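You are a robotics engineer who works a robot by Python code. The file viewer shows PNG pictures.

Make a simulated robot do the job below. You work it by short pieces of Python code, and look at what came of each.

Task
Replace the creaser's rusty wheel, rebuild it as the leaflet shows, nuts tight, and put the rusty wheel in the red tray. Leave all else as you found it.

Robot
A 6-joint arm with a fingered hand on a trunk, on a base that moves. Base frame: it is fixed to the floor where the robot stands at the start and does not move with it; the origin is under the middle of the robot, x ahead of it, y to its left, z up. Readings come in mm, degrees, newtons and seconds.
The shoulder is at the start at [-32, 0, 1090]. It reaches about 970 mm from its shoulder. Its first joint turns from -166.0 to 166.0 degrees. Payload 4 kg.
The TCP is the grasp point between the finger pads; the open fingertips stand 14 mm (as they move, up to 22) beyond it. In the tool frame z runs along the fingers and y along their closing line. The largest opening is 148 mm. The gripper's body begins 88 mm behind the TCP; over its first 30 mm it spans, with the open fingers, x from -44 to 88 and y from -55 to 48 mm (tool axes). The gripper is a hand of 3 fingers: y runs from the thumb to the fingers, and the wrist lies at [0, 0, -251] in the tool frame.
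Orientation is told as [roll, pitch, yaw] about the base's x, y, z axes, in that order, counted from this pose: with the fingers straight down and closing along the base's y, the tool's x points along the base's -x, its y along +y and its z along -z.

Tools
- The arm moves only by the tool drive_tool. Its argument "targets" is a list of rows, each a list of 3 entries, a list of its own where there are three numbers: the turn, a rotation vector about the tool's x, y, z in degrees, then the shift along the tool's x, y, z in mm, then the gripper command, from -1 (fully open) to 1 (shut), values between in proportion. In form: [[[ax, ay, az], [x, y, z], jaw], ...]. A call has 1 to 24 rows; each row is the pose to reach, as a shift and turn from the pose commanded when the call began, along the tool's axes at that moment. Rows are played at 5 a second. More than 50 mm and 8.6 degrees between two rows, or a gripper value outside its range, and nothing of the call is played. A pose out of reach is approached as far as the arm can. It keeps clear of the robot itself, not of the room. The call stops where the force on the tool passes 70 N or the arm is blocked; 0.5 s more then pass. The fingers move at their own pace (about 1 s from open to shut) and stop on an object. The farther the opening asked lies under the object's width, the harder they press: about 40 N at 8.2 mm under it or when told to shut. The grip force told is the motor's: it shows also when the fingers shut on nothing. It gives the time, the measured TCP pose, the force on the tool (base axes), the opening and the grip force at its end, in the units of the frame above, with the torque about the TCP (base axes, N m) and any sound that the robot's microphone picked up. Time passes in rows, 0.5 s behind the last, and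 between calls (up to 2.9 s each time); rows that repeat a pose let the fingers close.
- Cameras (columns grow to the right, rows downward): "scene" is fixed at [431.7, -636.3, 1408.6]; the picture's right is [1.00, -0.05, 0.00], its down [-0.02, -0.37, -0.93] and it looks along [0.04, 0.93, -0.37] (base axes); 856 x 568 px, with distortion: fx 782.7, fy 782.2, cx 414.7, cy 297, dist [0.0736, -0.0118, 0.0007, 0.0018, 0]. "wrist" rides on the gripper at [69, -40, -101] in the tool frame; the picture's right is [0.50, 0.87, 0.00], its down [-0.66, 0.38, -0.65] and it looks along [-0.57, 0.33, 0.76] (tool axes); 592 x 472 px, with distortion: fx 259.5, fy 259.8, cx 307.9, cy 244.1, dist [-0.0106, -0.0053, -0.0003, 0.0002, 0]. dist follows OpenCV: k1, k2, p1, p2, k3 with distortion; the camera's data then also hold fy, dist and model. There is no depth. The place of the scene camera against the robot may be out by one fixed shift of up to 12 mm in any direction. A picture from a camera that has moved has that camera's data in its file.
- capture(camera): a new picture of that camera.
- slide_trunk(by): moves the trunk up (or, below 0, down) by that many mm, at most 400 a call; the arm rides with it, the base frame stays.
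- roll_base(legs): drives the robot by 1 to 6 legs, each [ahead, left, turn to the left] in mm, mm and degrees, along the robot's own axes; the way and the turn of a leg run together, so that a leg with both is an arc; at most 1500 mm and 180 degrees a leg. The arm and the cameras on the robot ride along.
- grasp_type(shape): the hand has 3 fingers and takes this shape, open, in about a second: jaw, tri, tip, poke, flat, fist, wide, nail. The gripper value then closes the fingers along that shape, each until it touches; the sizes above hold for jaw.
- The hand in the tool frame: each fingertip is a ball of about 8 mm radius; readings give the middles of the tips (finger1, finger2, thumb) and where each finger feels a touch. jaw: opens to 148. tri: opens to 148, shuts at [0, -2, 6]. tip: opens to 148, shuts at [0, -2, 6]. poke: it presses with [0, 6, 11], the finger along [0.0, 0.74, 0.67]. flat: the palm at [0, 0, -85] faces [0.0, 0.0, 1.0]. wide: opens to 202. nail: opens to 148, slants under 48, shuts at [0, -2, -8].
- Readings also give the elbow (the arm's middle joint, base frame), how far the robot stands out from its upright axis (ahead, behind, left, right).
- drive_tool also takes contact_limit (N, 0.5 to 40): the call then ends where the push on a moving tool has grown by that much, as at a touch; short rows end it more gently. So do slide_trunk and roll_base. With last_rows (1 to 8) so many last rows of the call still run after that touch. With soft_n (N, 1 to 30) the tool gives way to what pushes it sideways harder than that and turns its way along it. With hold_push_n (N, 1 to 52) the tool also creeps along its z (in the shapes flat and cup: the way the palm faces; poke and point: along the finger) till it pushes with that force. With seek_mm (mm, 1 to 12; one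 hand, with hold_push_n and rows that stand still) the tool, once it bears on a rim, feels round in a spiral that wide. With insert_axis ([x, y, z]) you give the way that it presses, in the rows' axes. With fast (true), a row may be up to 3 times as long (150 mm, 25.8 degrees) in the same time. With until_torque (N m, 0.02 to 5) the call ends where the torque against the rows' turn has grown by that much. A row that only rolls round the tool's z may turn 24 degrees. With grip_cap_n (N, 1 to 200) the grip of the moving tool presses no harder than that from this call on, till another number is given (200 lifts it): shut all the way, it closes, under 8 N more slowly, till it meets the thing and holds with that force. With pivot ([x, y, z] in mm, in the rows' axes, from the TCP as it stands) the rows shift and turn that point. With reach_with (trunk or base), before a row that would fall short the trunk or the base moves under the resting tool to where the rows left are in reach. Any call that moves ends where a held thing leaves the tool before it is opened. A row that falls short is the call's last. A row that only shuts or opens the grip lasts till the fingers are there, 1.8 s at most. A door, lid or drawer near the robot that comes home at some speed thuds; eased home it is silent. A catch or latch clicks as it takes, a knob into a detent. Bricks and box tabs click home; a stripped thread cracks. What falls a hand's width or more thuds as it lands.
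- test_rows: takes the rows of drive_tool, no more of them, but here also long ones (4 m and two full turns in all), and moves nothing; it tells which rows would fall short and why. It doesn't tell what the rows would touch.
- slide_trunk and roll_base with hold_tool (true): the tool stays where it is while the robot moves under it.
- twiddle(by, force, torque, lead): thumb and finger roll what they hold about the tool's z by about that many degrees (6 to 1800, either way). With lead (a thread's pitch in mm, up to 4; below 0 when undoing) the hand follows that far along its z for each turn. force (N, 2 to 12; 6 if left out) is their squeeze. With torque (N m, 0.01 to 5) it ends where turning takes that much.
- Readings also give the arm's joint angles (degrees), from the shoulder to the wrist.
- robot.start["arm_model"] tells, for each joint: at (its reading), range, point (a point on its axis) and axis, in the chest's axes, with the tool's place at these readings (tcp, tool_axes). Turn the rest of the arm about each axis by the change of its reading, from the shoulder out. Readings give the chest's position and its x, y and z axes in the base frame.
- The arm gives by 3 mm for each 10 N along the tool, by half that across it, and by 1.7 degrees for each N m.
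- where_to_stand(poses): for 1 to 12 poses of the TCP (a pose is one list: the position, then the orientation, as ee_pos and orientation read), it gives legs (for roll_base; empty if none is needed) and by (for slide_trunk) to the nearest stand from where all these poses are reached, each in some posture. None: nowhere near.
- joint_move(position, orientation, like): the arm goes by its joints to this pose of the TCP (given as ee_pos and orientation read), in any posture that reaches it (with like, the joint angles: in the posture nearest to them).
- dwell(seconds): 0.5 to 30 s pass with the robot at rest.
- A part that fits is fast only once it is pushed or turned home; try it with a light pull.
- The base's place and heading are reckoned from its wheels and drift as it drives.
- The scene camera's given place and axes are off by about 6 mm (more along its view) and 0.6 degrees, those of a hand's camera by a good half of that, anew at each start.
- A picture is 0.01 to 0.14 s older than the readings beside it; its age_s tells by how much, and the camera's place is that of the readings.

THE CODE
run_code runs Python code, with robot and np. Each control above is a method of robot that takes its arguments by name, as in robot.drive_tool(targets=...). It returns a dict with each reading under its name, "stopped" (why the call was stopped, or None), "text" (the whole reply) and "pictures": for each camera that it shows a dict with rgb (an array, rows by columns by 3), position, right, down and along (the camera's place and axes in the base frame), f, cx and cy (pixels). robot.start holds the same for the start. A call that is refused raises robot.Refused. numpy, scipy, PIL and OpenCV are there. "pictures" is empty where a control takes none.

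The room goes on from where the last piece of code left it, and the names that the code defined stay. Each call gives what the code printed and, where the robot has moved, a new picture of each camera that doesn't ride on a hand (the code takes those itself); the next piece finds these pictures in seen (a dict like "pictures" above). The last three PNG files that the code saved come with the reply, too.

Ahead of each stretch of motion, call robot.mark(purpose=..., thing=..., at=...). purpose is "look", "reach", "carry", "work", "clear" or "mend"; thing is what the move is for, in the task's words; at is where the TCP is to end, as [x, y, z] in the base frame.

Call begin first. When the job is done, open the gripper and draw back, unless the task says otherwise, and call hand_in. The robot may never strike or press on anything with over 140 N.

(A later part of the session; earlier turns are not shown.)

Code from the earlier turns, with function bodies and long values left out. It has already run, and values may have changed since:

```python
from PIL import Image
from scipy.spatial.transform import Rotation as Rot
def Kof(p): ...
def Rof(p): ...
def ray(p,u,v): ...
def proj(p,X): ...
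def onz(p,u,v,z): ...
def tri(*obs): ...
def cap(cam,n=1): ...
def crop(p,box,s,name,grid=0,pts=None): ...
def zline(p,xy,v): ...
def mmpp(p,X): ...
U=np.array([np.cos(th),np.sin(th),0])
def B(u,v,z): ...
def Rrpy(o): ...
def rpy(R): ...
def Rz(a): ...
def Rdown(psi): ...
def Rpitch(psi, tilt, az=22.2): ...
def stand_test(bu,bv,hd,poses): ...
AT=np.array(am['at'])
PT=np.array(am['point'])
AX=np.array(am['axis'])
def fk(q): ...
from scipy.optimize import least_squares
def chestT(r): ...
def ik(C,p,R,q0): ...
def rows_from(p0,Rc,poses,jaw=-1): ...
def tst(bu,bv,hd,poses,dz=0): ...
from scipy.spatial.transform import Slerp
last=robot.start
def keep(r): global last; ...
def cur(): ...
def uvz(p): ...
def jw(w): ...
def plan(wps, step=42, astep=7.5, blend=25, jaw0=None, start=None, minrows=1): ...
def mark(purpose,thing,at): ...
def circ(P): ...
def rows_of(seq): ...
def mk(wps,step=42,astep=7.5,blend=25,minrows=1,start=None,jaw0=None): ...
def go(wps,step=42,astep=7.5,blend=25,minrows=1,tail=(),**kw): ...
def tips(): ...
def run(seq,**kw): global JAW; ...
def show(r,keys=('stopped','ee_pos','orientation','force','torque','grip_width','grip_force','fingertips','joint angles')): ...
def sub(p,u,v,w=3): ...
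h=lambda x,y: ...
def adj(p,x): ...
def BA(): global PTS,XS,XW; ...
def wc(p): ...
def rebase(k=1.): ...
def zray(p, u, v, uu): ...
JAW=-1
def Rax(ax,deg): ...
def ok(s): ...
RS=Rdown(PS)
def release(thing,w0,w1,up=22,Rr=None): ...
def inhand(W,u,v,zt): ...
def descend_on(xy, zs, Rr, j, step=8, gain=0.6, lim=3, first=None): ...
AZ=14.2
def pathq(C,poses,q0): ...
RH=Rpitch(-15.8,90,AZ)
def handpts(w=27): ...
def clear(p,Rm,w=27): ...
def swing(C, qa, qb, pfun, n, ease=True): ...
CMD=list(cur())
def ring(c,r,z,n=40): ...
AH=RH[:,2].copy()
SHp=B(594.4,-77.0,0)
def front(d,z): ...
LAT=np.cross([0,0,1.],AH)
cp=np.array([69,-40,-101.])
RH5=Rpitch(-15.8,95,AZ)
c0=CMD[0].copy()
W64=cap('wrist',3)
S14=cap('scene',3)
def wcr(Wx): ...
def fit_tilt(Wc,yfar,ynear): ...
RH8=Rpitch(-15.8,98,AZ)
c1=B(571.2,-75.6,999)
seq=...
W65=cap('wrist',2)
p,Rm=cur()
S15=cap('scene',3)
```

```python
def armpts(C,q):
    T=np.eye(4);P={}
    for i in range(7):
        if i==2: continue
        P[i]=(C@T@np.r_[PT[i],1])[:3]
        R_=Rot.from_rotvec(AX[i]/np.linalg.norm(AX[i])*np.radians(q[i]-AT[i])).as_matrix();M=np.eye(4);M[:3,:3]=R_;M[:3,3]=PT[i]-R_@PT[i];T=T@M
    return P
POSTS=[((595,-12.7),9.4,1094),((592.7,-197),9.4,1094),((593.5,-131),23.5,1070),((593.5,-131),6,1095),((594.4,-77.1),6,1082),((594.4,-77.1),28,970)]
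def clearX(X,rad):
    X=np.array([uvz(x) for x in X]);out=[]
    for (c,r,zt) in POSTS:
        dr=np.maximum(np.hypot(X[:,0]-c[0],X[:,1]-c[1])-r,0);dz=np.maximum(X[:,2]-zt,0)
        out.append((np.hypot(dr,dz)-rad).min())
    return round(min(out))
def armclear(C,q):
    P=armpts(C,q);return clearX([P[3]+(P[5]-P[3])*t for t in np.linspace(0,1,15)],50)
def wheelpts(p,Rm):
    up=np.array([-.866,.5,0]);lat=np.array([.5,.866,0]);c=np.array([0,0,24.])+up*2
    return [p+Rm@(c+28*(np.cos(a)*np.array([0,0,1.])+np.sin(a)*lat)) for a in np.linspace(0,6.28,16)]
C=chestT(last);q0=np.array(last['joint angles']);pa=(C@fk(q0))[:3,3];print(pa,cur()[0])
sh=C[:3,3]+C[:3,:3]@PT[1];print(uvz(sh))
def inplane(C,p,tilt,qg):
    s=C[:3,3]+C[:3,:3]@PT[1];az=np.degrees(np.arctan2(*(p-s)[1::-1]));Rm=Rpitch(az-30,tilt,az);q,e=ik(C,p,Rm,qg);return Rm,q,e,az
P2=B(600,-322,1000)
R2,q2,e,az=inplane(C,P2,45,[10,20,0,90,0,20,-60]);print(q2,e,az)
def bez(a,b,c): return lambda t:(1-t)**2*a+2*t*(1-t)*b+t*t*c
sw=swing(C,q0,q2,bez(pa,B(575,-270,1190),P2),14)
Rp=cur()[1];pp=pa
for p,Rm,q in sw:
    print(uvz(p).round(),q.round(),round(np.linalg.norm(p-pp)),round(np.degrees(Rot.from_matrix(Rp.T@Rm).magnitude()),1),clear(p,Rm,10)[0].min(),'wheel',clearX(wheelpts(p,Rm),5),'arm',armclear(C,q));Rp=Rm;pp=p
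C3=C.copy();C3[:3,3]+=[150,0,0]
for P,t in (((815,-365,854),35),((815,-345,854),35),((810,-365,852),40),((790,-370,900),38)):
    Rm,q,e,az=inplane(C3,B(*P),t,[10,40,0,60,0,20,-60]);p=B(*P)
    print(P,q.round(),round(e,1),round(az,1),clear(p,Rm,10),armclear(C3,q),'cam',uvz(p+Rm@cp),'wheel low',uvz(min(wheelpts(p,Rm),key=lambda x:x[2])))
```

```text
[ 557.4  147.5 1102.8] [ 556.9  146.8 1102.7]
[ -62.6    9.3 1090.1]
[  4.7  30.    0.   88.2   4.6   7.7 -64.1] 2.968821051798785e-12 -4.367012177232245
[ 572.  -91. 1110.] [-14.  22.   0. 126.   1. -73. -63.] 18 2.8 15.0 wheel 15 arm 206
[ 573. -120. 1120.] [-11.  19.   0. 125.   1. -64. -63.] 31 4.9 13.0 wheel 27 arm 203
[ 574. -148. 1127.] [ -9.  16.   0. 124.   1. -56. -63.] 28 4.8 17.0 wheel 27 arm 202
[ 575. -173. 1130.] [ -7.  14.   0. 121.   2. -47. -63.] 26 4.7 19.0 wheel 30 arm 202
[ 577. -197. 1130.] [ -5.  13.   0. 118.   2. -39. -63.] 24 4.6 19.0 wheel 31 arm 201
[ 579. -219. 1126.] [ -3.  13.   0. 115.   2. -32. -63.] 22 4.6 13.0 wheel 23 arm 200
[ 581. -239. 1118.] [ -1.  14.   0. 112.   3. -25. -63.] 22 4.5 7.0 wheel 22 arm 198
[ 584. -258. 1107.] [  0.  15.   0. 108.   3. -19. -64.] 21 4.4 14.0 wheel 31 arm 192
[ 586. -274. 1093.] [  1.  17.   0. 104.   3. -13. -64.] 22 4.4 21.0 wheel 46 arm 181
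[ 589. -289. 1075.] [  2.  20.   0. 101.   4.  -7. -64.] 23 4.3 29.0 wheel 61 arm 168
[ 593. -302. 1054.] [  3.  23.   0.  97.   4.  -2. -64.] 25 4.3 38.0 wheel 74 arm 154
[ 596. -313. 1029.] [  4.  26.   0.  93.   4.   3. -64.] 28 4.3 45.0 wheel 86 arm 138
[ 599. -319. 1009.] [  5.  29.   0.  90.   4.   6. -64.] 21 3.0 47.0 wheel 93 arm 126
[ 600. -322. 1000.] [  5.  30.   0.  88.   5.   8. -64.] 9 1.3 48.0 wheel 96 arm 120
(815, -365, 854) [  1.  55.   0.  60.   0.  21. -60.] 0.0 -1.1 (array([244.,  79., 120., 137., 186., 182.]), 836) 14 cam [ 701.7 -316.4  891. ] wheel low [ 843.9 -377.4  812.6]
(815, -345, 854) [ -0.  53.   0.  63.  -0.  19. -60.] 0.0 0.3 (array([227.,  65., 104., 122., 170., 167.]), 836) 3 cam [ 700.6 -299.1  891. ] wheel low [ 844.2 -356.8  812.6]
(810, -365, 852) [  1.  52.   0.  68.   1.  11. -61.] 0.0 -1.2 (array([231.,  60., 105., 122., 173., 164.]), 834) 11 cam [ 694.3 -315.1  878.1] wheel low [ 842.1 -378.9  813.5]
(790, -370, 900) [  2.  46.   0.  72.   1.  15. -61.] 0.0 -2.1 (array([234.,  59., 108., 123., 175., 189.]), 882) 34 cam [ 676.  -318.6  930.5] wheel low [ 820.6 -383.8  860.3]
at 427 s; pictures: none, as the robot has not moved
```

```python
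RT=Rpitch(10-30,35,10)
P2=B(612,-310,985)
q2,e=ik(C,P2,RT,[8,30,0,85,-25,20,-40]);print(q2,e)
for P in ((815,-355,854),(790,-360,900),(751,-367,985)):
    p=B(*P);q,e=ik(C3,p,RT,q2)
    print(P,q.round(),round(e,1),clear(p,RT,10),armclear(C3,q),'cam',uvz(p+RT@cp),'wheel low',uvz(min(wheelpts(p,RT),key=lambda x:x[2])))
sw=swing(C,q0,q2,bez(pa,B(565,-290,1235),P2),16)
Rp=cur()[1];pp=pa;worst=99
for p,Rm,q in sw:
    cl=(clear(p,Rm,10)[0].min(),clearX(wheelpts(p,Rm),5),armclear(C,q));worst=min(worst,*cl)
    print(uvz(p).round(),q.round(),round(np.linalg.norm(p-pp)),round(np.degrees(Rot.from_matrix(Rp.T@Rm).magnitude()),1),cl);Rp=Rm;pp=p
seq=[(p,Rm,jw(4)) for p,Rm,q in sw];seq[-1]=(P2,RT,jw(4))
print(worst,ok(seq))
```

```text
[  6.6  35.3   0.   75.7  22.4  27.7 -93. ] 1.388659597421778e-13
(815, -355, 854) [  3.  54.   0.  61.  20.  23. -89.] 0.0 (array([257.,  87., 131., 149., 199., 194.]), 836) 27 cam [ 694.5 -329.1  891. ] wheel low [ 845.8 -361.6  812.6]
(790, -360, 900) [  4.  47.   0.  68.  22.  23. -92.] 0.0 (array([257.,  80., 131., 146., 198., 210.]), 882) 54 cam [ 669.5 -334.1  937. ] wheel low [ 820.8 -366.6  858.6]
(751, -367, 985) [  7.  35.   0.  76.  22.  28. -93.] 0.0 (array([274., 108., 162., 167., 221., 219.]), 967) 110 cam [ 630.5 -341.1 1022. ] wheel low [ 781.8 -373.6  943.6]
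[ 571.  -90. 1112.] [-14.  22.   0. 127.   1. -73. -64.] 19 3.3 (np.float64(17.0), 18, 208)
[ 571. -118. 1127.] [-12.  17.   0. 126.   3. -63. -66.] 31 5.6 (np.float64(20.0), 33, 207)
[ 571. -144. 1137.] [-10.  14.   0. 124.   4. -54. -68.] 28 5.3 (np.float64(27.0), 36, 209)
[ 572. -168. 1145.] [ -8.  12.   0. 121.   6. -45. -70.] 25 5.0 (np.float64(30.0), 43, 211)
[ 573. -190. 1148.] [ -6.  10.   0. 118.   7. -36. -72.] 22 4.8 (np.float64(38.0), 44, 213)
[ 574. -210. 1148.] [ -5.  10.   0. 115.   9. -28. -74.] 20 4.7 (np.float64(34.0), 40, 215)
[ 577. -229. 1144.] [ -3.  10.   0. 111.  10. -20. -76.] 19 4.5 (np.float64(29.0), 37, 216)
[ 579. -245. 1137.] [ -1.  12.   0. 107.  12. -13. -78.] 18 4.4 (np.float64(26.0), 35, 213)
[ 582. -260. 1126.] [  0.  13.   0. 103.  13.  -7. -81.] 19 4.4 (np.float64(26.0), 38, 205)
[ 586. -273. 1112.] [  1.  16.   0.  99.  15.  -0. -83.] 20 4.4 (np.float64(29.0), 45, 195)
[ 590. -284. 1094.] [  3.  19.   0.  95.  16.   6. -85.] 22 4.4 (np.float64(30.0), 55, 183)
[ 595. -293. 1072.] [  4.  22.   0.  91.  18.  11. -87.] 24 4.5 (np.float64(35.0), 64, 169)
[ 600. -301. 1047.] [  5.  26.   0.  86.  19.  17. -89.] 27 4.5 (np.float64(41.0), 72, 153)
[ 606. -306. 1018.] [  6.  30.   0.  81.  21.  22. -91.] 30 4.6 (np.float64(43.0), 77, 136)
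[ 610. -309.  995.] [  6.  34.   0.  77.  22.  26. -92.] 23 3.3 (np.float64(46.0), 81, 123)
[ 612. -310.  985.] [  7.  35.   0.  76.  22.  28. -93.] 10 1.5 (np.float64(47.0), 82, 118)
17.0 True
at 427 s; pictures: scene
```

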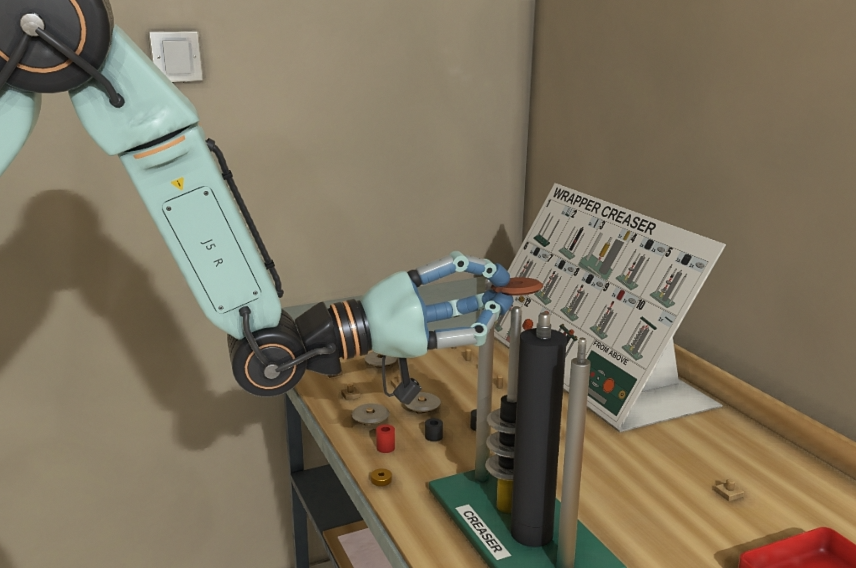

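```python
RL=Rpitch(5-30,90,5)
P2=B(615,-308,985)
q2,e=ik(C,P2,RL,[8,40,0,110,10,-70,-65]);print(q2,e)
sw=swing(C,q0,q2,bez(pa,B(570,-300,1215),P2),15)
Rp=cur()[1];pp=pa;worst=99
for p,Rm,q in sw:
    cl=(clear(p,Rm,10)[0].min(),clearX(wheelpts(p,Rm),5),armclear(C,q));worst=min(worst,*cl)
    print(uvz(p).round(),q.round(),round(np.linalg.norm(p-pp)),round(np.degrees(Rot.from_matrix(Rp.T@Rm).magnitude()),1),cl,clear(p,Rm,10)[1]);Rp=Rm;pp=p
for dx in (40,80,120,150):
    Cx=C.copy();Cx[:3,3]+=[dx,0,0];print(dx,clear(P2+[dx,0,0],RL,10),armclear(Cx,q2))
seq=[(p,Rm,jw(4)) for p,Rm,q in sw];seq[-1]=(P2,RL,jw(4))
if worst>12 and ok(seq):
    r=run(seq)
    W66=cap('wrist',1);Image.fromarray(W66['rgb']).resize((1184,944),Image.BICUBIC).save('w.png')
```

```text
[  6.9  44.2   0.  102.1 -12.7 -66.2 -53.7] 2.7344504458784064e-12
[ 572.  -92. 1111.] [-13.  23.   0. 126.   0. -76. -62.] 20 1.4 (np.float64(16.0), 17, 205) 988
[ 572. -123. 1124.] [-10.  22.   0. 125.  -1. -73. -62.] 33 2.1 (np.float64(17.0), 32, 199) 1002
[ 573. -151. 1133.] [ -7.  20.   0. 124.  -2. -70. -61.] 30 1.9 (np.float64(19.0), 36, 195) 1012
[ 574. -177. 1138.] [ -5.  20.   0. 122.  -3. -67. -60.] 27 1.7 (np.float64(25.0), 43, 191) 1018
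[ 576. -201. 1140.] [ -3.  20.   0. 121.  -4. -65. -60.] 24 1.5 (np.float64(26.0), 43, 189) 1021
[ 578. -223. 1137.] [ -1.  21.   0. 119.  -5. -64. -59.] 22 1.3 (np.float64(17.0), 40, 186) 1019
[ 581. -242. 1131.] [  1.  23.   0. 117.  -6. -63. -58.] 20 1.0 (np.float64(13.0), 37, 183) 1015
[ 584. -258. 1122.] [  3.  24.   0. 115.  -7. -62. -58.] 20 0.8 (np.float64(16.0), 39, 180) 1006
[ 588. -272. 1108.] [  4.  27.   0. 113.  -8. -62. -57.] 20 0.7 (np.float64(21.0), 45, 177) 994
[ 593. -284. 1091.] [  5.  29.   0. 111.  -9. -62. -56.] 21 0.6 (np.float64(27.0), 55, 175) 978
[ 597. -294. 1070.] [  6.  32.   0. 109. -10. -63. -56.] 23 0.6 (np.float64(34.0), 66, 174) 958
[ 603. -301. 1045.] [  6.  36.   0. 107. -11. -64. -55.] 26 0.8 (np.float64(39.0), 74, 169) 935
[ 609. -306. 1017.] [  7.  40.   0. 105. -12. -65. -54.] 29 0.9 (np.float64(42.0), 80, 165) 907
[ 613. -308.  995.] [  7.  43.   0. 103. -12. -66. -54.] 23 0.8 (np.float64(44.0), 83, 162) 886
[ 615. -308.  985.] [  7.  44.   0. 102. -13. -66. -54.] 10 0.4 (np.float64(44.0), 84, 161) 877
40 (array([221.,  43.,  91., 108., 161., 139.]), 877) 128
80 (array([226.,  48.,  99., 117., 171., 149.]), 877) 99
120 (array([223.,  61., 104., 122., 168., 147.]), 877) 75
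150 (array([225.,  58., 100., 117., 167., 146.]), 877) 63
ee_pos: [683.4, -50.9, 984.8] | orientation: [89.8, -60.3, -84.8] | force: [0.4, 0.2, -1.2] | torque: [-0.01, 0.01, -0.05] | grip_width: 13.4 | grip_force: 20.2 | fingertips: [[7.3, 0.2, 2.8], [-10.8, 6.0, 4.2], [0.2, -8.5, 3.1]] | joint angles: [6.8, 44.0, 0.0, 102.7, -12.6, -66.4, -54.0]
   > touch: [-, [-7.8, 2.8, 4.0], -]
   uvz [ 613.5 -305.3  984.8] meas-cmd [-1.5  2.7 -0.2] [-0.3  0.1  0. ] F uvz [ 0.4  0.  -1.2]
at 431 s; pictures: scene, w.png
```

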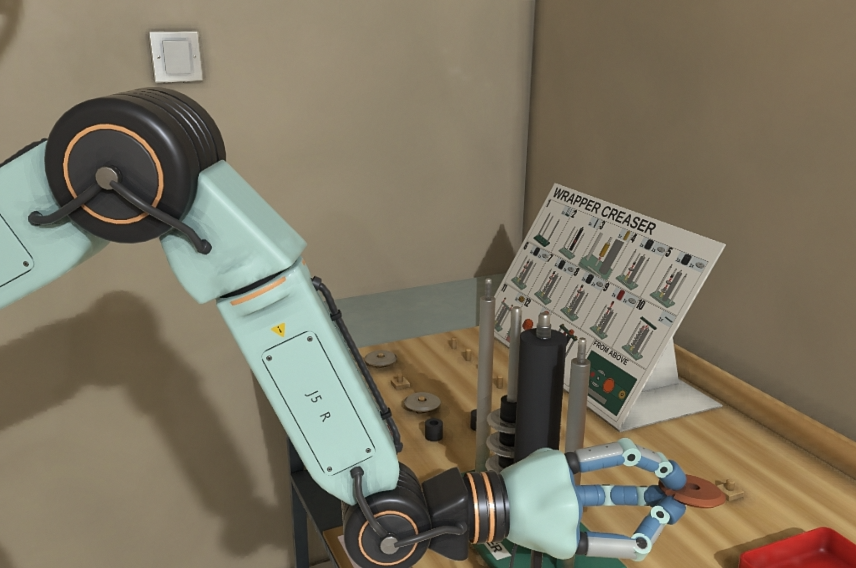

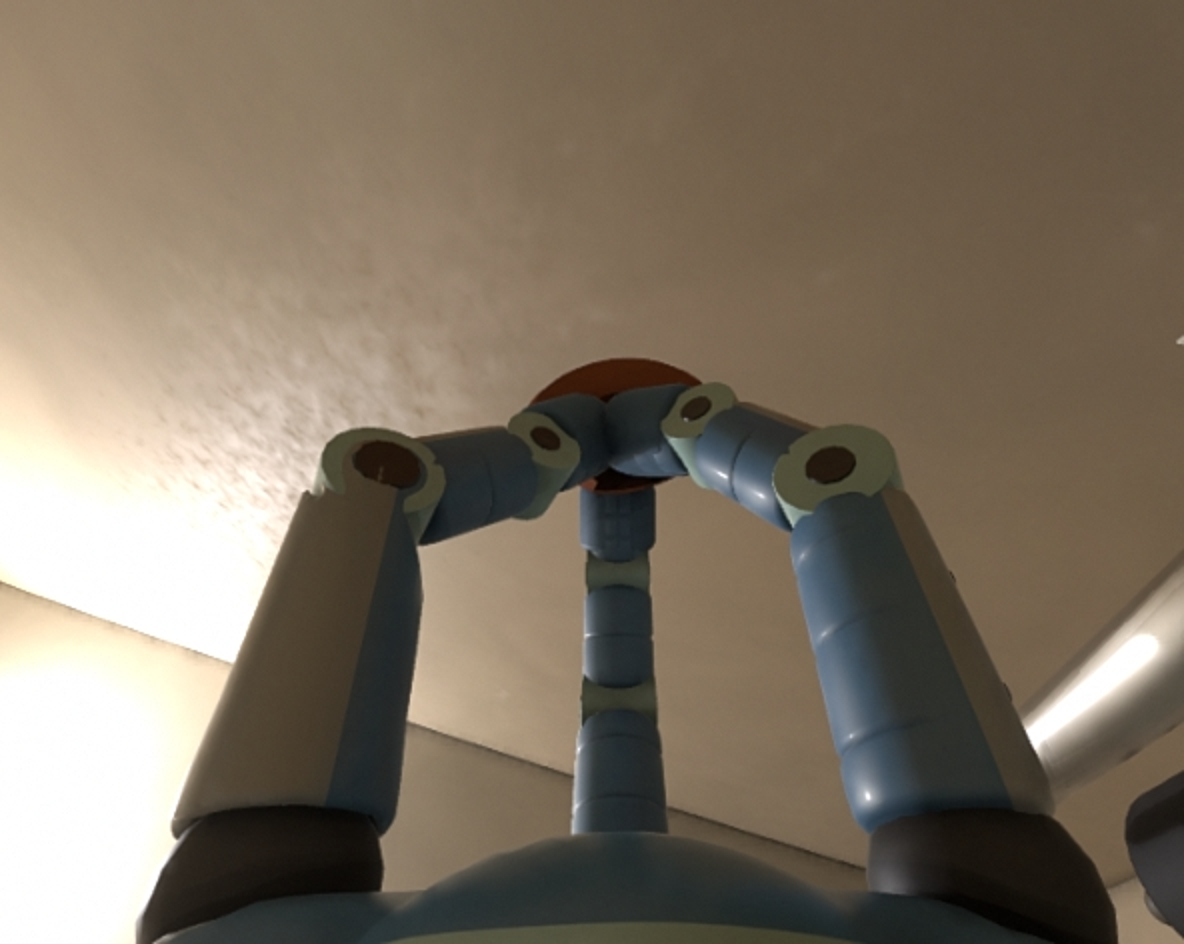

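```python
r=keep(robot.roll_base(legs=[[150,0,0]]));CMD=list(cur());print(last['robot x, y, heading'],uvz(cur()[0]),last['stands out'])
W67=cap('wrist',1);crop(W67,(235,110,385,290),4,'w.png',grid=10)
C=chestT(last);q0=np.array(last['joint angles']);pa=(C@fk(q0))[:3,3]
P3=B(806,-352,872)
q3,e=ik(C,P3,RT,[3,54,0,61,20,23,-89]);print(q3,e)
sw=swing(C,q0,q3,bez(pa,B(795,-358,965),P3),11)
Rp=cur()[1];pp=pa;worst=99
for p,Rm,q in sw:
    cl=(clear(p,Rm,10)[0].min(),armclear(C,q));worst=min(worst,*cl)
    print(uvz(p).round(),q.round(),round(np.linalg.norm(p-pp)),round(np.degrees(Rot.from_matrix(Rp.T@Rm).magnitude()),1),cl,'cam',uvz(p+Rm@cp).round(),'wheel low',uvz(min(wheelpts(p,Rm),key=lambda x:x[2])).round());Rp=Rm;pp=p
seq=[(p,Rm,jw(4)) for p,Rm,q in sw];seq[-1]=(P3,RT,jw(4));print(ok(seq))
```

```text
ee_pos: [837.5, -51.9, 984.7] | orientation: [89.7, -60.3, -84.8] | force: [0.2, 0.6, -1.1] | torque: [-0.03, 0.05, 0.0] | grip_width: 13.4 | grip_force: 19.8 | fingertips: [[7.3, 0.2, 2.8], [-10.8, 6.0, 4.2], [0.2, -8.5, 3.1]] | joint angles: [6.8, 43.9, 0.0, 102.8, -12.6, -66.3, -54.0]
   > touch: [-, [-8.1, 3.1, 3.4], -]
[123.4, -17.5, -0.2] [ 755.8 -364.5  984.7] [729.0, 296.0, 357.0, 260.0]
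[  3.   50.5   0.   66.   21.7  21.4 -90.6] 2.381250096410881e-13
[ 760. -363.  983.] [  6.  43.   0. 103. -11. -62. -56.] 5 3.8 (np.float64(47.0), 52) cam [ 660. -332.  909.] wheel low [ 811. -368.  981.]
[ 768. -362.  977.] [  4.  41.   0. 102.  -7. -53. -60.] 10 6.5 (np.float64(31.0), 36) cam [ 661. -328.  914.] wheel low [ 818. -369.  970.]
[ 775. -361.  969.] [  3.  40.   0. 100.  -3. -44. -64.] 10 6.3 (np.float64(18.0), 23) cam [ 663. -323.  919.] wheel low [ 824. -369.  957.]
[ 781. -360.  960.] [  2.  39.   0.  97.   0. -35. -68.] 11 6.1 (np.float64(7.0), 12) cam [ 665. -320.  922.] wheel low [ 828. -368.  943.]
[ 787. -358.  949.] [  1.  39.   0.  94.   4. -26. -71.] 12 5.9 (np.float64(2.0), 5) cam [ 668. -317.  924.] wheel low [ 832. -367.  927.]
[ 792. -357.  937.] [  1.  40.   0.  90.   7. -17. -75.] 13 5.8 (np.float64(5.0), 3) cam [ 671. -315.  925.] wheel low [ 835. -365.  911.]
[ 796. -356.  923.] [  1.  41.   0.  85.  11.  -8. -79.] 15 5.8 (np.float64(15.0), 5) cam [ 674. -314.  924.] wheel low [ 837. -362.  893.]
[ 800. -355.  908.] [  1.  44.   0.  80.  14.   1. -83.] 16 6.0 (np.float64(32.0), 14) cam [ 678. -316.  921.] wheel low [ 836. -369.  873.]
[ 803. -353.  891.] [  2.  47.   0.  74.  18.  11. -87.] 17 6.3 (np.float64(53.0), 24) cam [ 682. -320.  916.] wheel low [ 837. -365.  852.]
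[ 805. -352.  878.] [  3.  49.   0.  68.  21.  18. -89.] 13 4.7 (np.float64(71.0), 31) cam [ 684. -324.  911.] wheel low [ 837. -361.  837.]
[ 806. -352.  872.] [  3.  50.   0.  66.  22.  21. -91.] 6 2.1 (np.float64(80.0), 35) cam [ 685. -326.  909.] wheel low [ 837. -359.  831.]
True
at 432 s; pictures: scene, w.png
```

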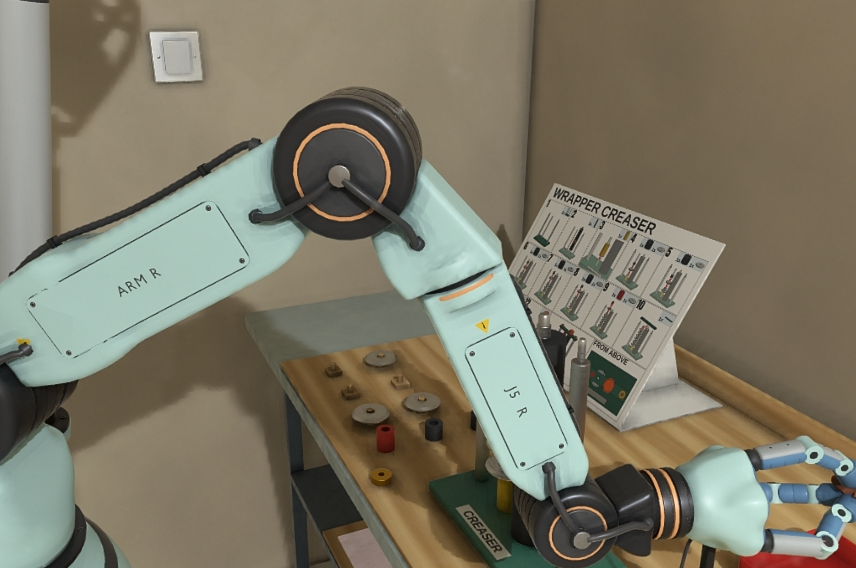

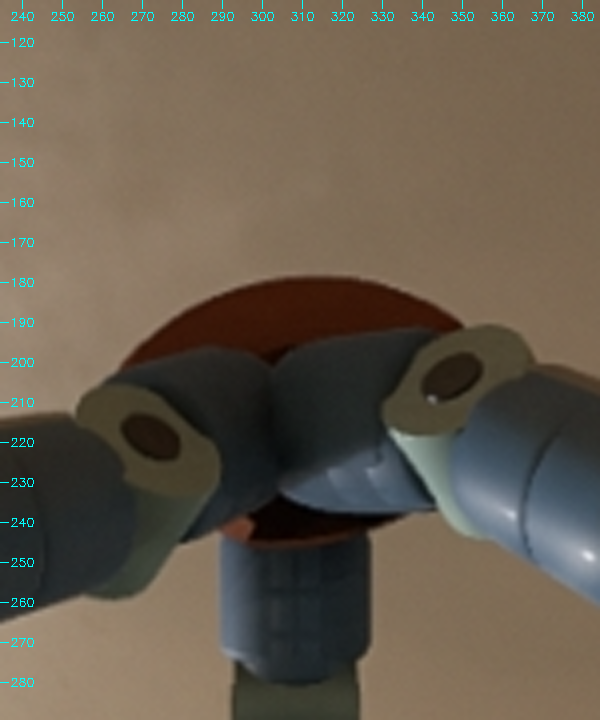

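```python
P3=B(806,-358,876)
q3,e=ik(C,P3,RT,q3)
def lateb(a,b,c,k): 
    f=bez(a,b,c);return lambda t:f(t**k)
best=None
for ctrl,k in (((770,-400,1000),1.),((770,-410,1010),1.),((770,-400,1000),1.3),((760,-420,1000),1.),((775,-420,1020),1.)):
    sw=swing(C,q0,q3,lateb(pa,B(*ctrl),P3,k),11)
    cl=[(clear(p,Rm,10)[0].min(),armclear(C,q)) for p,Rm,q in sw]
    st=max(np.linalg.norm(sw[i][0]-sw[i-1][0]) for i in range(1,len(sw)))
    print(ctrl,k,np.min(cl,0),round(st))
```

```text
(770, -400, 1000) 1.0 [19. 21.] 23
(770, -410, 1010) 1.0 [23. 26.] 25
(770, -400, 1000) 1.3 [20. 24.] 27
(760, -420, 1000) 1.0 [27. 29.] 25
(775, -420, 1020) 1.0 [27. 29.] 27
at 432 s; pictures: none, as the robot has not moved
```

```python
sw=swing(C,q0,q3,bez(pa,B(775,-420,1015),P3),11)
seq=[(p,Rm,jw(4)) for p,Rm,q in sw];seq[-1]=(P3,RT,jw(4))
if ok(seq):
    r=run(seq)
    W68=cap('wrist',1);Image.fromarray(W68['rgb']).resize((1184,944),Image.BICUBIC).save('w.png')
```

```text
ee_pos: [881.1, -28.0, 877.2] | orientation: [19.1, -29.9, -25.0] | force: [0.2, -0.2, -1.9] | torque: [-0.01, 0.02, -0.04] | grip_width: 13.4 | grip_force: 19.9 | fingertips: [[7.2, 0.2, 1.1], [-12.7, 5.5, 3.5], [0.2, -8.5, 3.1]] | joint angles: [3.5, 50.3, 0.0, 65.1, 21.1, 22.5, -90.5]
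   > touch: [-, [-7.4, 3.0, 4.3], -]
   uvz [ 805.2 -358.8  877.2] meas-cmd [-0.8 -0.8  1.2] [-0.2 -0.   0.1] F uvz [ 0.1 -0.3 -1.9]
at 435 s; pictures: scene, w.png
```

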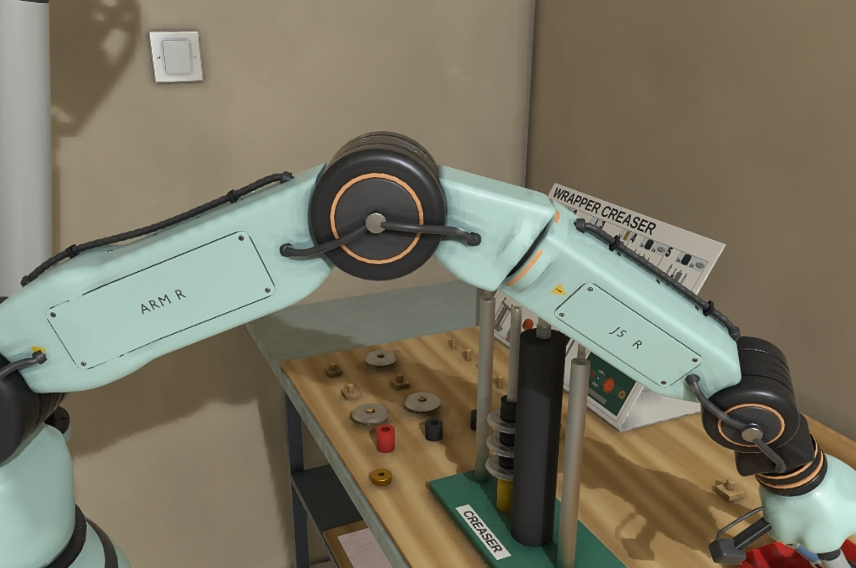

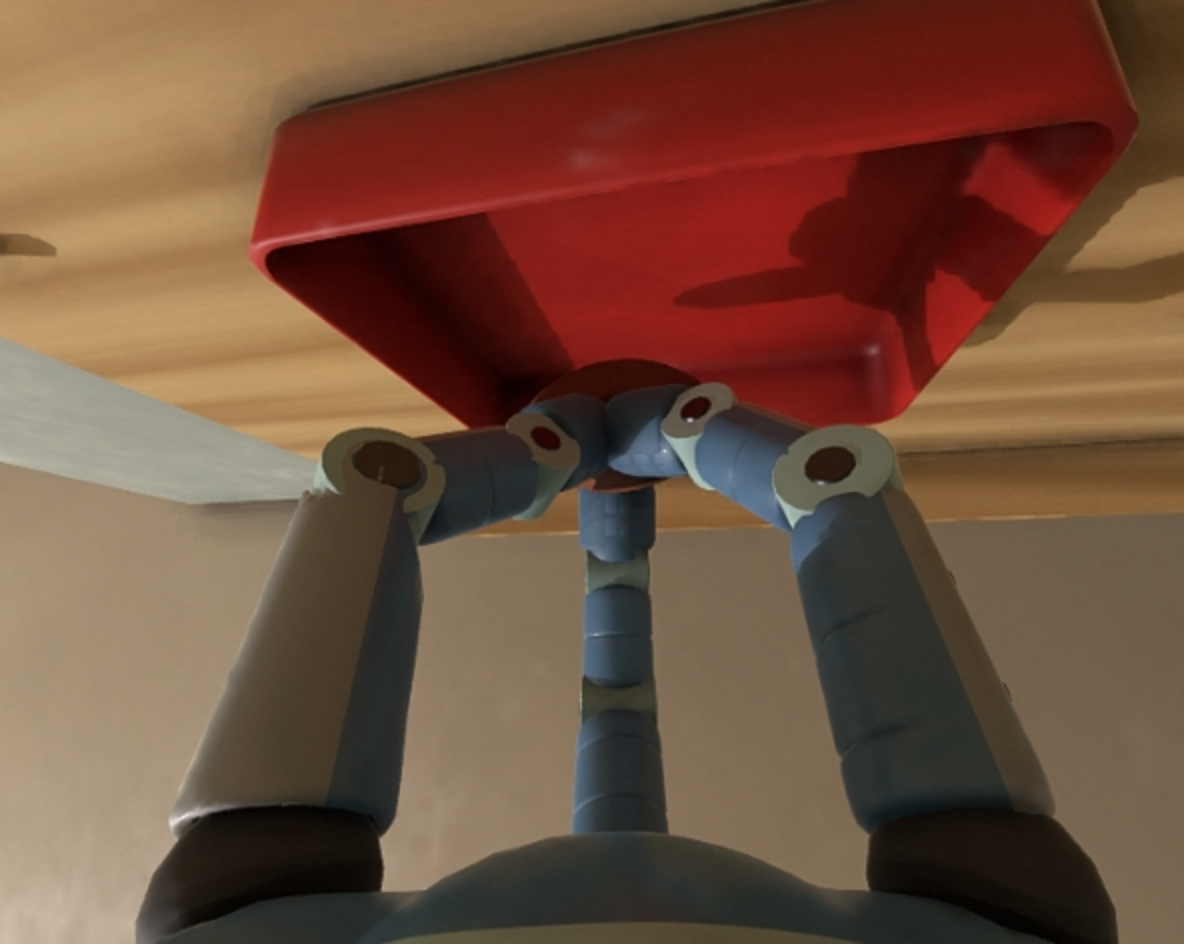

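```python
Wc=wcr(W68)
for x,y,z in ((252,250,845),(1137,118,845),(905,420,845),(880,345,812),(510,378,812)): print(uvz(onz(Wc,*h(x,y),z)))
tg=B(818,-358,849);q,e=ik(C,tg,RT,q3);print(q,e,armclear(C,q))
r=go([(B(816,-358,864),RT,jw(4)),(tg,RT,jw(4))],step=7,blend=6,contact_limit=2)
W69=cap('wrist',1);Image.fromarray(W69['rgb']).resize((1184,944),Image.BICUBIC).save('w.png')
```

```text
[ 753.9 -420.7  845. ]
[ 756.2 -272.   845. ]
[ 877.8 -267.7  845. ]
[ 882.6 -271.2  812. ]
[ 880.5 -423.   812. ]
[  3.   54.9   0.   60.8  21.   22.1 -89.9] 2.801004362056506e-13 28
ee_pos: [892.0, -22.9, 855.1] | orientation: [19.6, -29.7, -25.4] | force: [0.6, -0.1, -1.9] | torque: [-0.01, 0.01, 0.03] | grip_width: 13.4 | grip_force: 19.8 | fingertips: [[7.2, 0.2, 1.1], [-12.7, 5.5, 3.5], [0.2, -8.5, 3.1]] | joint angles: [3.1, 54.3, 0.0, 60.8, 21.4, 22.8, -90.1]
   > touch: [-, [-7.8, 3.1, 4.3], -]
   > stopped in row 6: the force on the tool changed by as much as was asked; the commanded pose now lies on the row's line, as far along as the tool got
   uvz [ 817.2 -358.2  855.1] meas-cmd [ 0.  -0.2  0. ] [ 0.3 -0.  -0.1] F uvz [ 0.5 -0.3 -1.9]
at 437 s; pictures: scene, w.png
```

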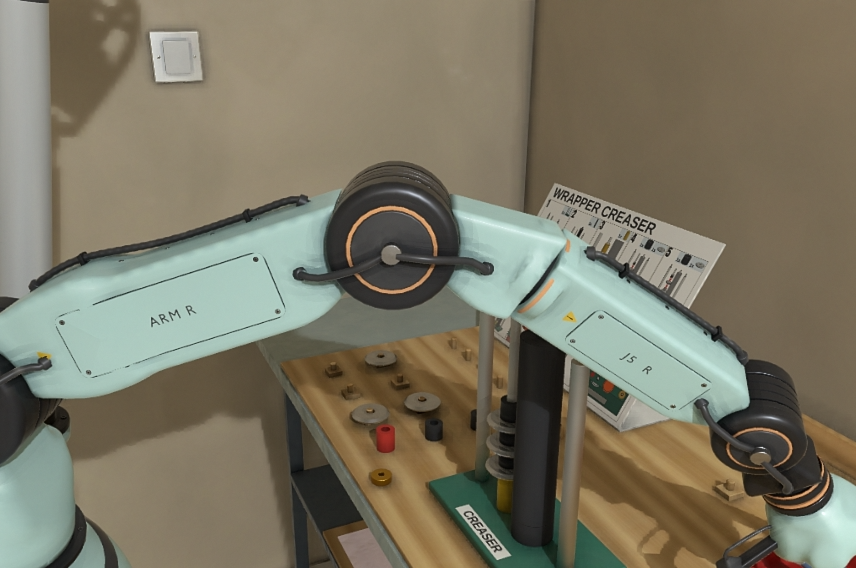

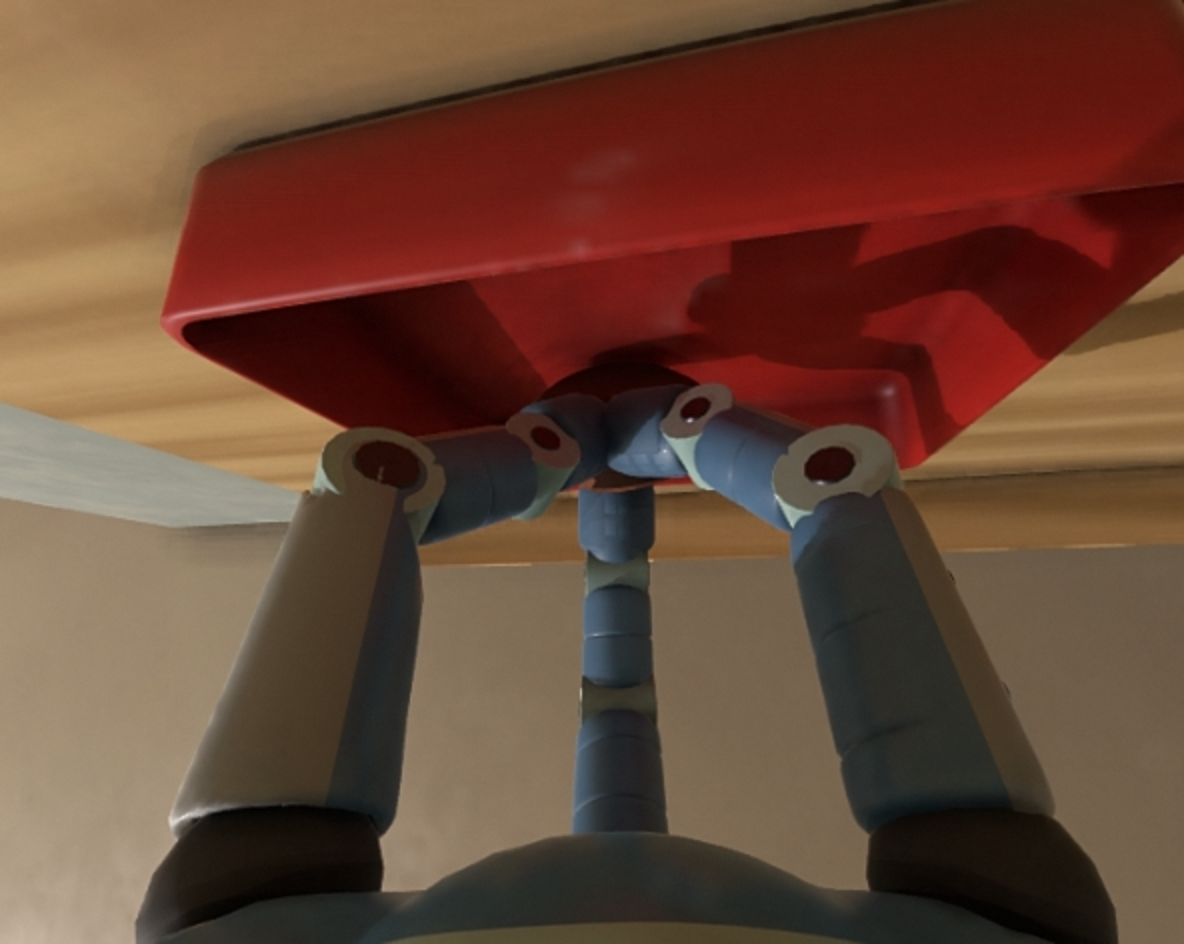

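```python
c=CMD[0].copy();C=chestT(last)
P4=B(735,-345,985);R4=Rpitch(-20,14,10)
mark('clear','rusty wheel',P4)
b=-RT[:,2]
seq=[(c,RT,jw(20)),(c-U*3+[0,0,-2],RT,jw(32)),(c-U*6+[0,0,-2],RT,jw(36))]
seq+=mk([(c-U*6+b*45,RT,jw(38)),(P4,R4,jw(50))],step=30,start=(seq[-1][0],RT),jaw0=jw(36))
q=np.array(last['joint angles'])
for p,Rm,j in seq:
    q,e=ik(C,p,Rm,q);print(uvz(p).round(),q.round(),round(e,1),clear(p,Rm,45)[0].min(),armclear(C,q))
if ok(seq):
    r=run(seq)
    W70=cap('wrist',2);Image.fromarray(W70['rgb']).resize((1184,944),Image.BICUBIC).save('w.png')
```

```text
[ 817. -358.  855.] [  3.  54.   0.  61.  21.  22. -90.] 0.0 91.0 30
[ 814. -358.  853.] [  3.  54.   0.  62.  22.  22. -91.] 0.0 89.0 30
[ 811. -358.  853.] [  3.  53.   0.  63.  22.  21. -91.] 0.0 88.0 31
[ 803. -356.  866.] [  3.  51.   0.  66.  23.  21. -92.] 0.0 82.0 36
[ 789. -353.  888.] [  4.  47.   0.  71.  24.  21. -94.] 0.0 73.0 45
[ 775. -351.  913.] [  4.  44.   0.  70.  16.  28. -86.] 0.0 80.0 62
[ 761. -349.  937.] [  4.  43.   0.  66.  10.  38. -80.] 0.0 98.0 83
[ 748. -347.  961.] [  4.  42.   0.  61.   7.  49. -77.] 0.0 98.0 105
[ 739. -346.  978.] [  4.  42.   0.  57.   5.  56. -76.] 0.0 97.0 119
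[ 735. -345.  985.] [  4.  43.   0.  55.   4.  59. -75.] 0.0 97.0 124
ee_pos: [809.4, -44.8, 984.7] | orientation: [7.1, -12.2, -20.9] | force: [0.3, 0.1, 0.7] | torque: [-0.03, -0.01, -0.01] | grip_width: 50.0 | grip_force: 0.0 | fingertips: [[27.7, 17.0, 5.9], [-28.1, 15.8, 5.8], [0.4, -33.0, 5.5]] | joint angles: [3.8, 42.4, 0.0, 55.9, 4.6, 58.9, -75.4]
   uvz [ 732.5 -347.3  984.7] meas-cmd [-2.5 -2.3 -0.3] [-0.  -0.1 -0.1] F uvz [ 0.3 -0.   0.7]
at 440 s; pictures: scene, w.png
```

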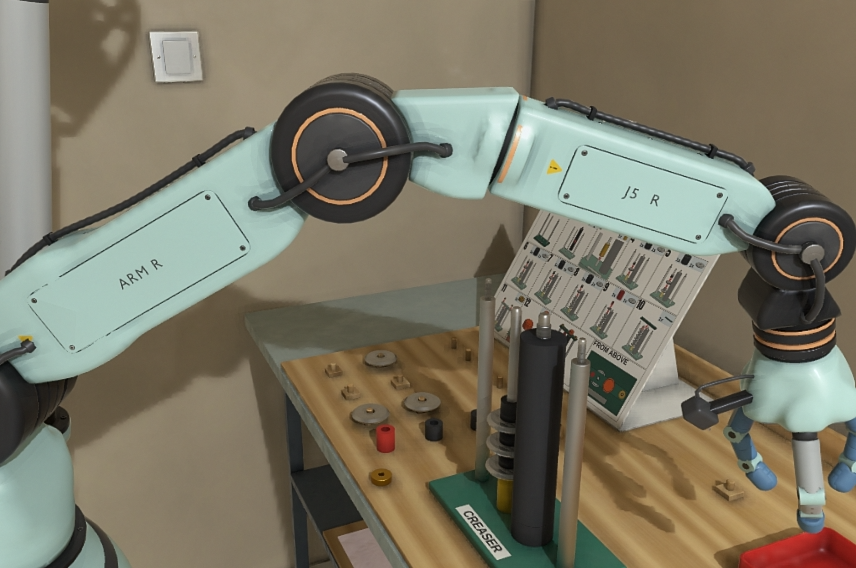

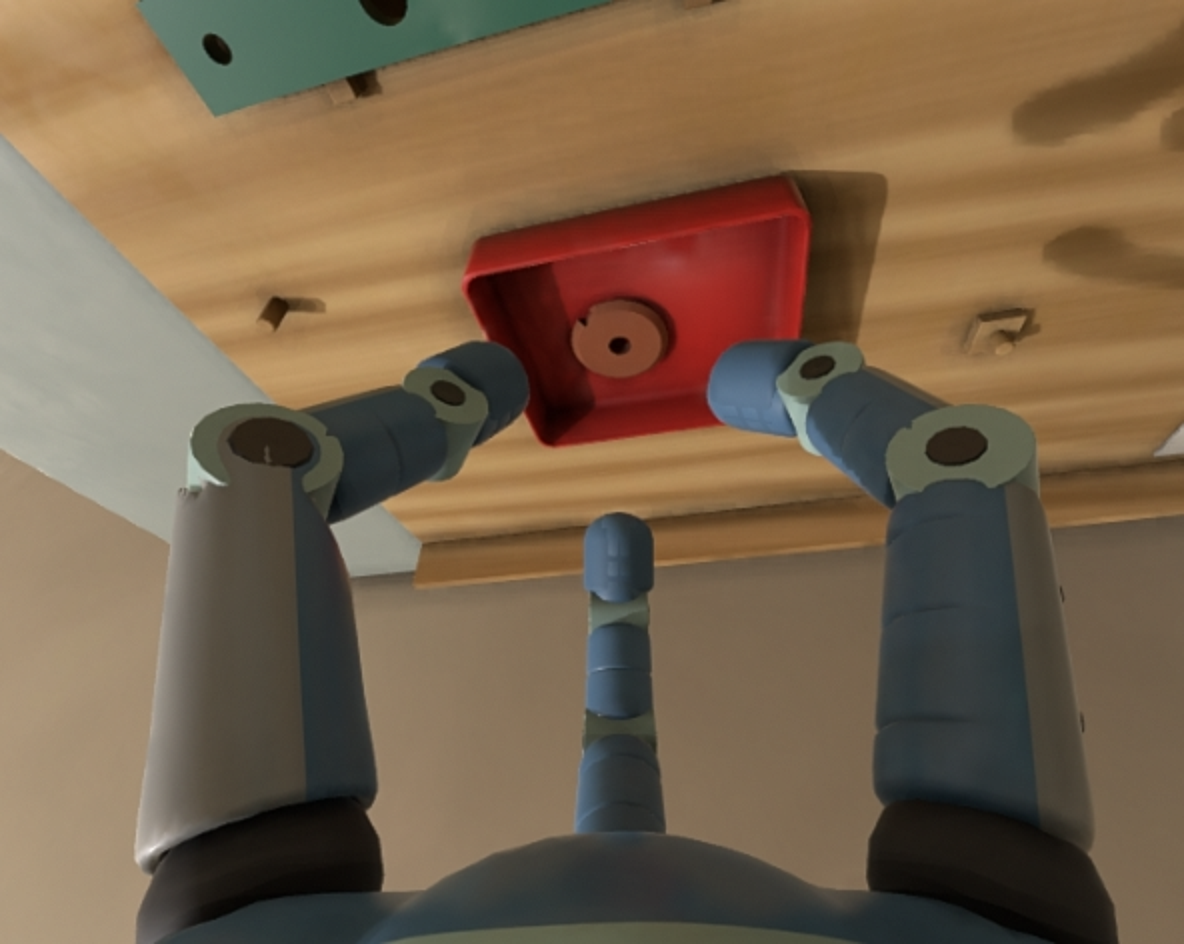

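```python
NW=np.array([613.3,374.3])
mark('reach','new wheel',B(*NW,825.5))
def check(seq,w=60,show=False):
    C=chestT(last);q=np.array(last['joint angles']);worst=999;we=0
    for p,Rm,j in seq:
        q,e=ik(C,p,Rm,q);cl=(clear(p,Rm,(1-j)*74)[0].min(),armclear(C,q));worst=min(worst,*cl);we=max(we,e)
        if show: print(uvz(p).round(),q.round(),round(e,1),cl)
    print('rows',len(seq),'least clearance',worst,'ik err',round(we,1),'end q',q.round());return worst
seq=mk([(B(640,-290,1140),Rdown(-19.3),jw(56)),(B(590,-100,1145),RS,jw(60)),(B(590,70,1135),RS,jw(64)),(B(*NW,925),RS,jw(68)),(B(*NW,872),RS,jw(68))],step=46,blend=70)
if check(seq,show=True)>15 and ok(seq):
    r=run(seq)
    W71=cap('wrist',2);Image.fromarray(W71['rgb']).resize((1184,944),Image.BICUBIC).save('w.png')
```

```text
[ 722. -338. 1005.] [  3.  40.   0.  56.   4.  63. -75.] 0.0 (np.float64(89.0), 139)
[ 700. -325. 1043.] [  3.  37.   0.  56.   3.  69. -74.] 0.0 (np.float64(84.0), 168)
[ 677. -311. 1080.] [  2.  33.   0.  56.   2.  76. -73.] 0.0 (np.float64(64.0), 198)
[ 656. -294. 1112.] [  1.  31.   0.  55.   1.  83. -72.] 0.0 (np.float64(53.0), 222)
[ 638. -267. 1133.] [ -1.  27.   0.  58.  -0.  86. -70.] 0.0 (np.float64(42.0), 239)
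[ 624. -229. 1141.] [ -4.  22.   0.  66.  -1.  84. -67.] 0.0 (np.float64(34.0), 249)
[ 613. -186. 1143.] [ -8.  18.   0.  72.  -1.  81. -62.] 0.0 (np.float64(34.0), 250)
[ 602. -142. 1144.] [-13.  14.   0.  77.  -2.  79. -57.] 0.0 (np.float64(38.0), 249)
[ 594.  -97. 1143.] [-19.  12.   0.  81.  -3.  78. -52.] 0.0 (np.float64(38.0), 250)
[ 590.  -52. 1142.] [-24.  12.   0.  82.  -4.  78. -46.] 0.0 (np.float64(34.0), 250)
[ 590.   -7. 1140.] [-30.  12.   0.  83.  -5.  77. -40.] 0.0 (np.float64(37.0), 246)
[ 590.   38. 1134.] [-35.  14.   0.  82.  -5.  77. -35.] 0.0 (np.float64(35.0), 244)
[ 592.   80. 1121.] [-40.  16.   0.  81.  -6.  76. -30.] 0.0 (np.float64(54.0), 240)
[ 594.  119. 1101.] [-44.  19.   0.  81.  -7.  74. -26.] 0.0 (np.float64(79.0), 235)
[ 597.  156. 1075.] [-47.  23.   0.  80.  -7.  72. -22.] 0.0 (np.float64(106.0), 231)
[ 599.  194. 1050.] [-50.  27.   0.  78.  -7.  70. -18.] 0.0 (np.float64(139.0), 231)
[ 602.  231. 1024.] [-53.  31.   0.  75.  -8.  69. -15.] 0.0 (np.float64(174.0), 235)
[605. 268. 998.] [-55.  36.   0.  71.  -8.  68. -12.] 0.0 (np.float64(211.0), 240)
[608. 306. 972.] [-58.  42.   0.  65.  -8.  68. -10.] 0.0 (np.float64(247.0), 245)
[611. 349. 939.] [-60.  50.   0.  57.  -9.  69.  -7.] 0.0 (np.float64(290.0), 250)
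[613. 373. 910.] [-62.  55.   0.  52.  -9.  69.  -6.] 0.0 (np.float64(313.0), 249)
[613. 374. 886.] [-61.  57.   0.  52.  -9.  67.  -6.] 0.0 (np.float64(314.0), 244)
[613. 374. 872.] [-61.  58.   0.  52.  -9.  66.  -6.] 0.0 (np.float64(314.0), 241)
rows 23 least clearance 34.0 ik err 0.0 end q [-61.  58.   0.  52.  -9.  66.  -6.]
Traceback (most recent call last):
  File "code96", line 11, in <module>
    r=run(seq)
  File "code19", line 6, in run
    r=robot.drive_tool(targets=rows_of(seq),**kw); JAW=seq[-1][2]; keep(r)
Refused: row 20 steps farther than a row can; nothing moved
at 440 s; pictures: scene
```

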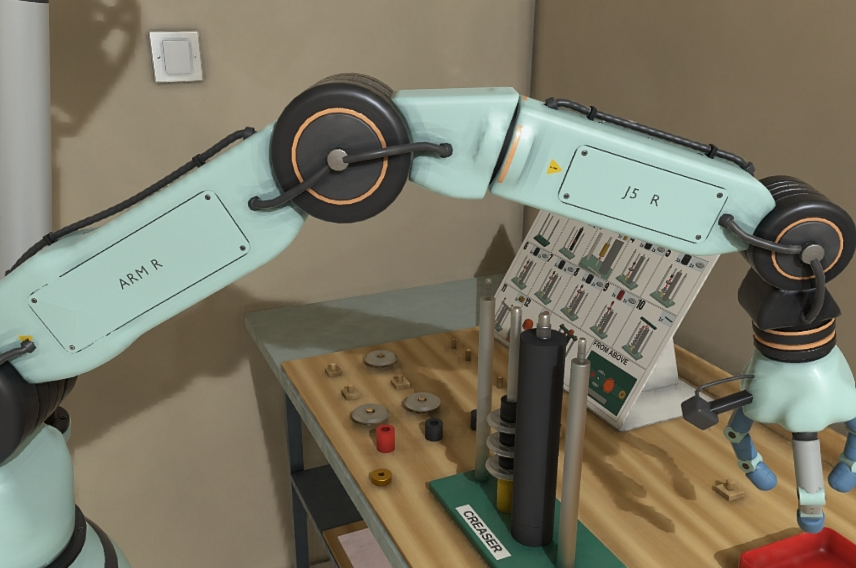

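```python
def flow(wps,step=46,astep=7.5,blend=60,start=None,jaw0=None):
    st=tuple(CMD) if start is None else start;j0=JAW if jaw0 is None else jaw0
    d=[(st[0],st[1],j0)]+mk(wps,step/12,astep/12,blend,start=st,jaw0=j0)
    L=np.r_[0,np.cumsum([max(np.linalg.norm(d[i+1][0]-d[i][0])/step,np.degrees(Rot.from_matrix(d[i][1].T@d[i+1][1]).magnitude())/astep,1e-6) for i in range(len(d)-1)])]
    n=int(np.ceil(L[-1]+1.45));w=np.ones(n)
    if n>=4: w[0]=.55;w[-1]=.3;w[-2]=.7
    ts=np.cumsum(w)/w.sum()*L[-1];sl=Slerp(L,Rot.from_matrix(np.array([x[1] for x in d])));P=np.array([x[0] for x in d]);J=[x[2] for x in d]
    return [(np.array([np.interp(t,L,P[:,k]) for k in range(3)]),sl(min(t,L[-1])).as_matrix(),float(np.interp(t,L,J))) for t in ts]
seq=flow([(B(640,-290,1140),RS,jw(56)),(B(590,-100,1145),RS,jw(60)),(B(590,70,1135),RS,jw(64)),(B(*NW,925),RS,jw(68)),(B(*NW,872),RS,jw(68))],blend=70)
if check(seq)>15 and ok(seq):
    r=run(seq)
    W71=cap('wrist',2);Image.fromarray(W71['rgb']).resize((1184,944),Image.BICUBIC).save('w.png')
```

```text
rows 23 least clearance 34.0 ik err 0.0 end q [-61.  58.   0.  52.  -9.  66.  -6.]
ee_pos: [427.8, 577.6, 872.7] | orientation: [-0.1, 0.0, -19.3] | force: [0.6, -0.4, -1.3] | torque: [0.01, -0.04, 0.03] | grip_width: 67.7 | grip_force: 0.0 | fingertips: [[35.7, 20.5, 5.8], [-36.0, 20.8, 5.7], [-0.1, -41.4, 6.4]] | joint angles: [-61.1, 58.0, 0.0, 51.6, -8.8, 66.2, -6.2]
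   uvz [614.3 373.1 872.7] meas-cmd [ 1.  -1.2  0.7] [-0.1  0.   0. ] F uvz [ 0.4 -0.6 -1.3]
at 445 s; pictures: scene, w.png
```

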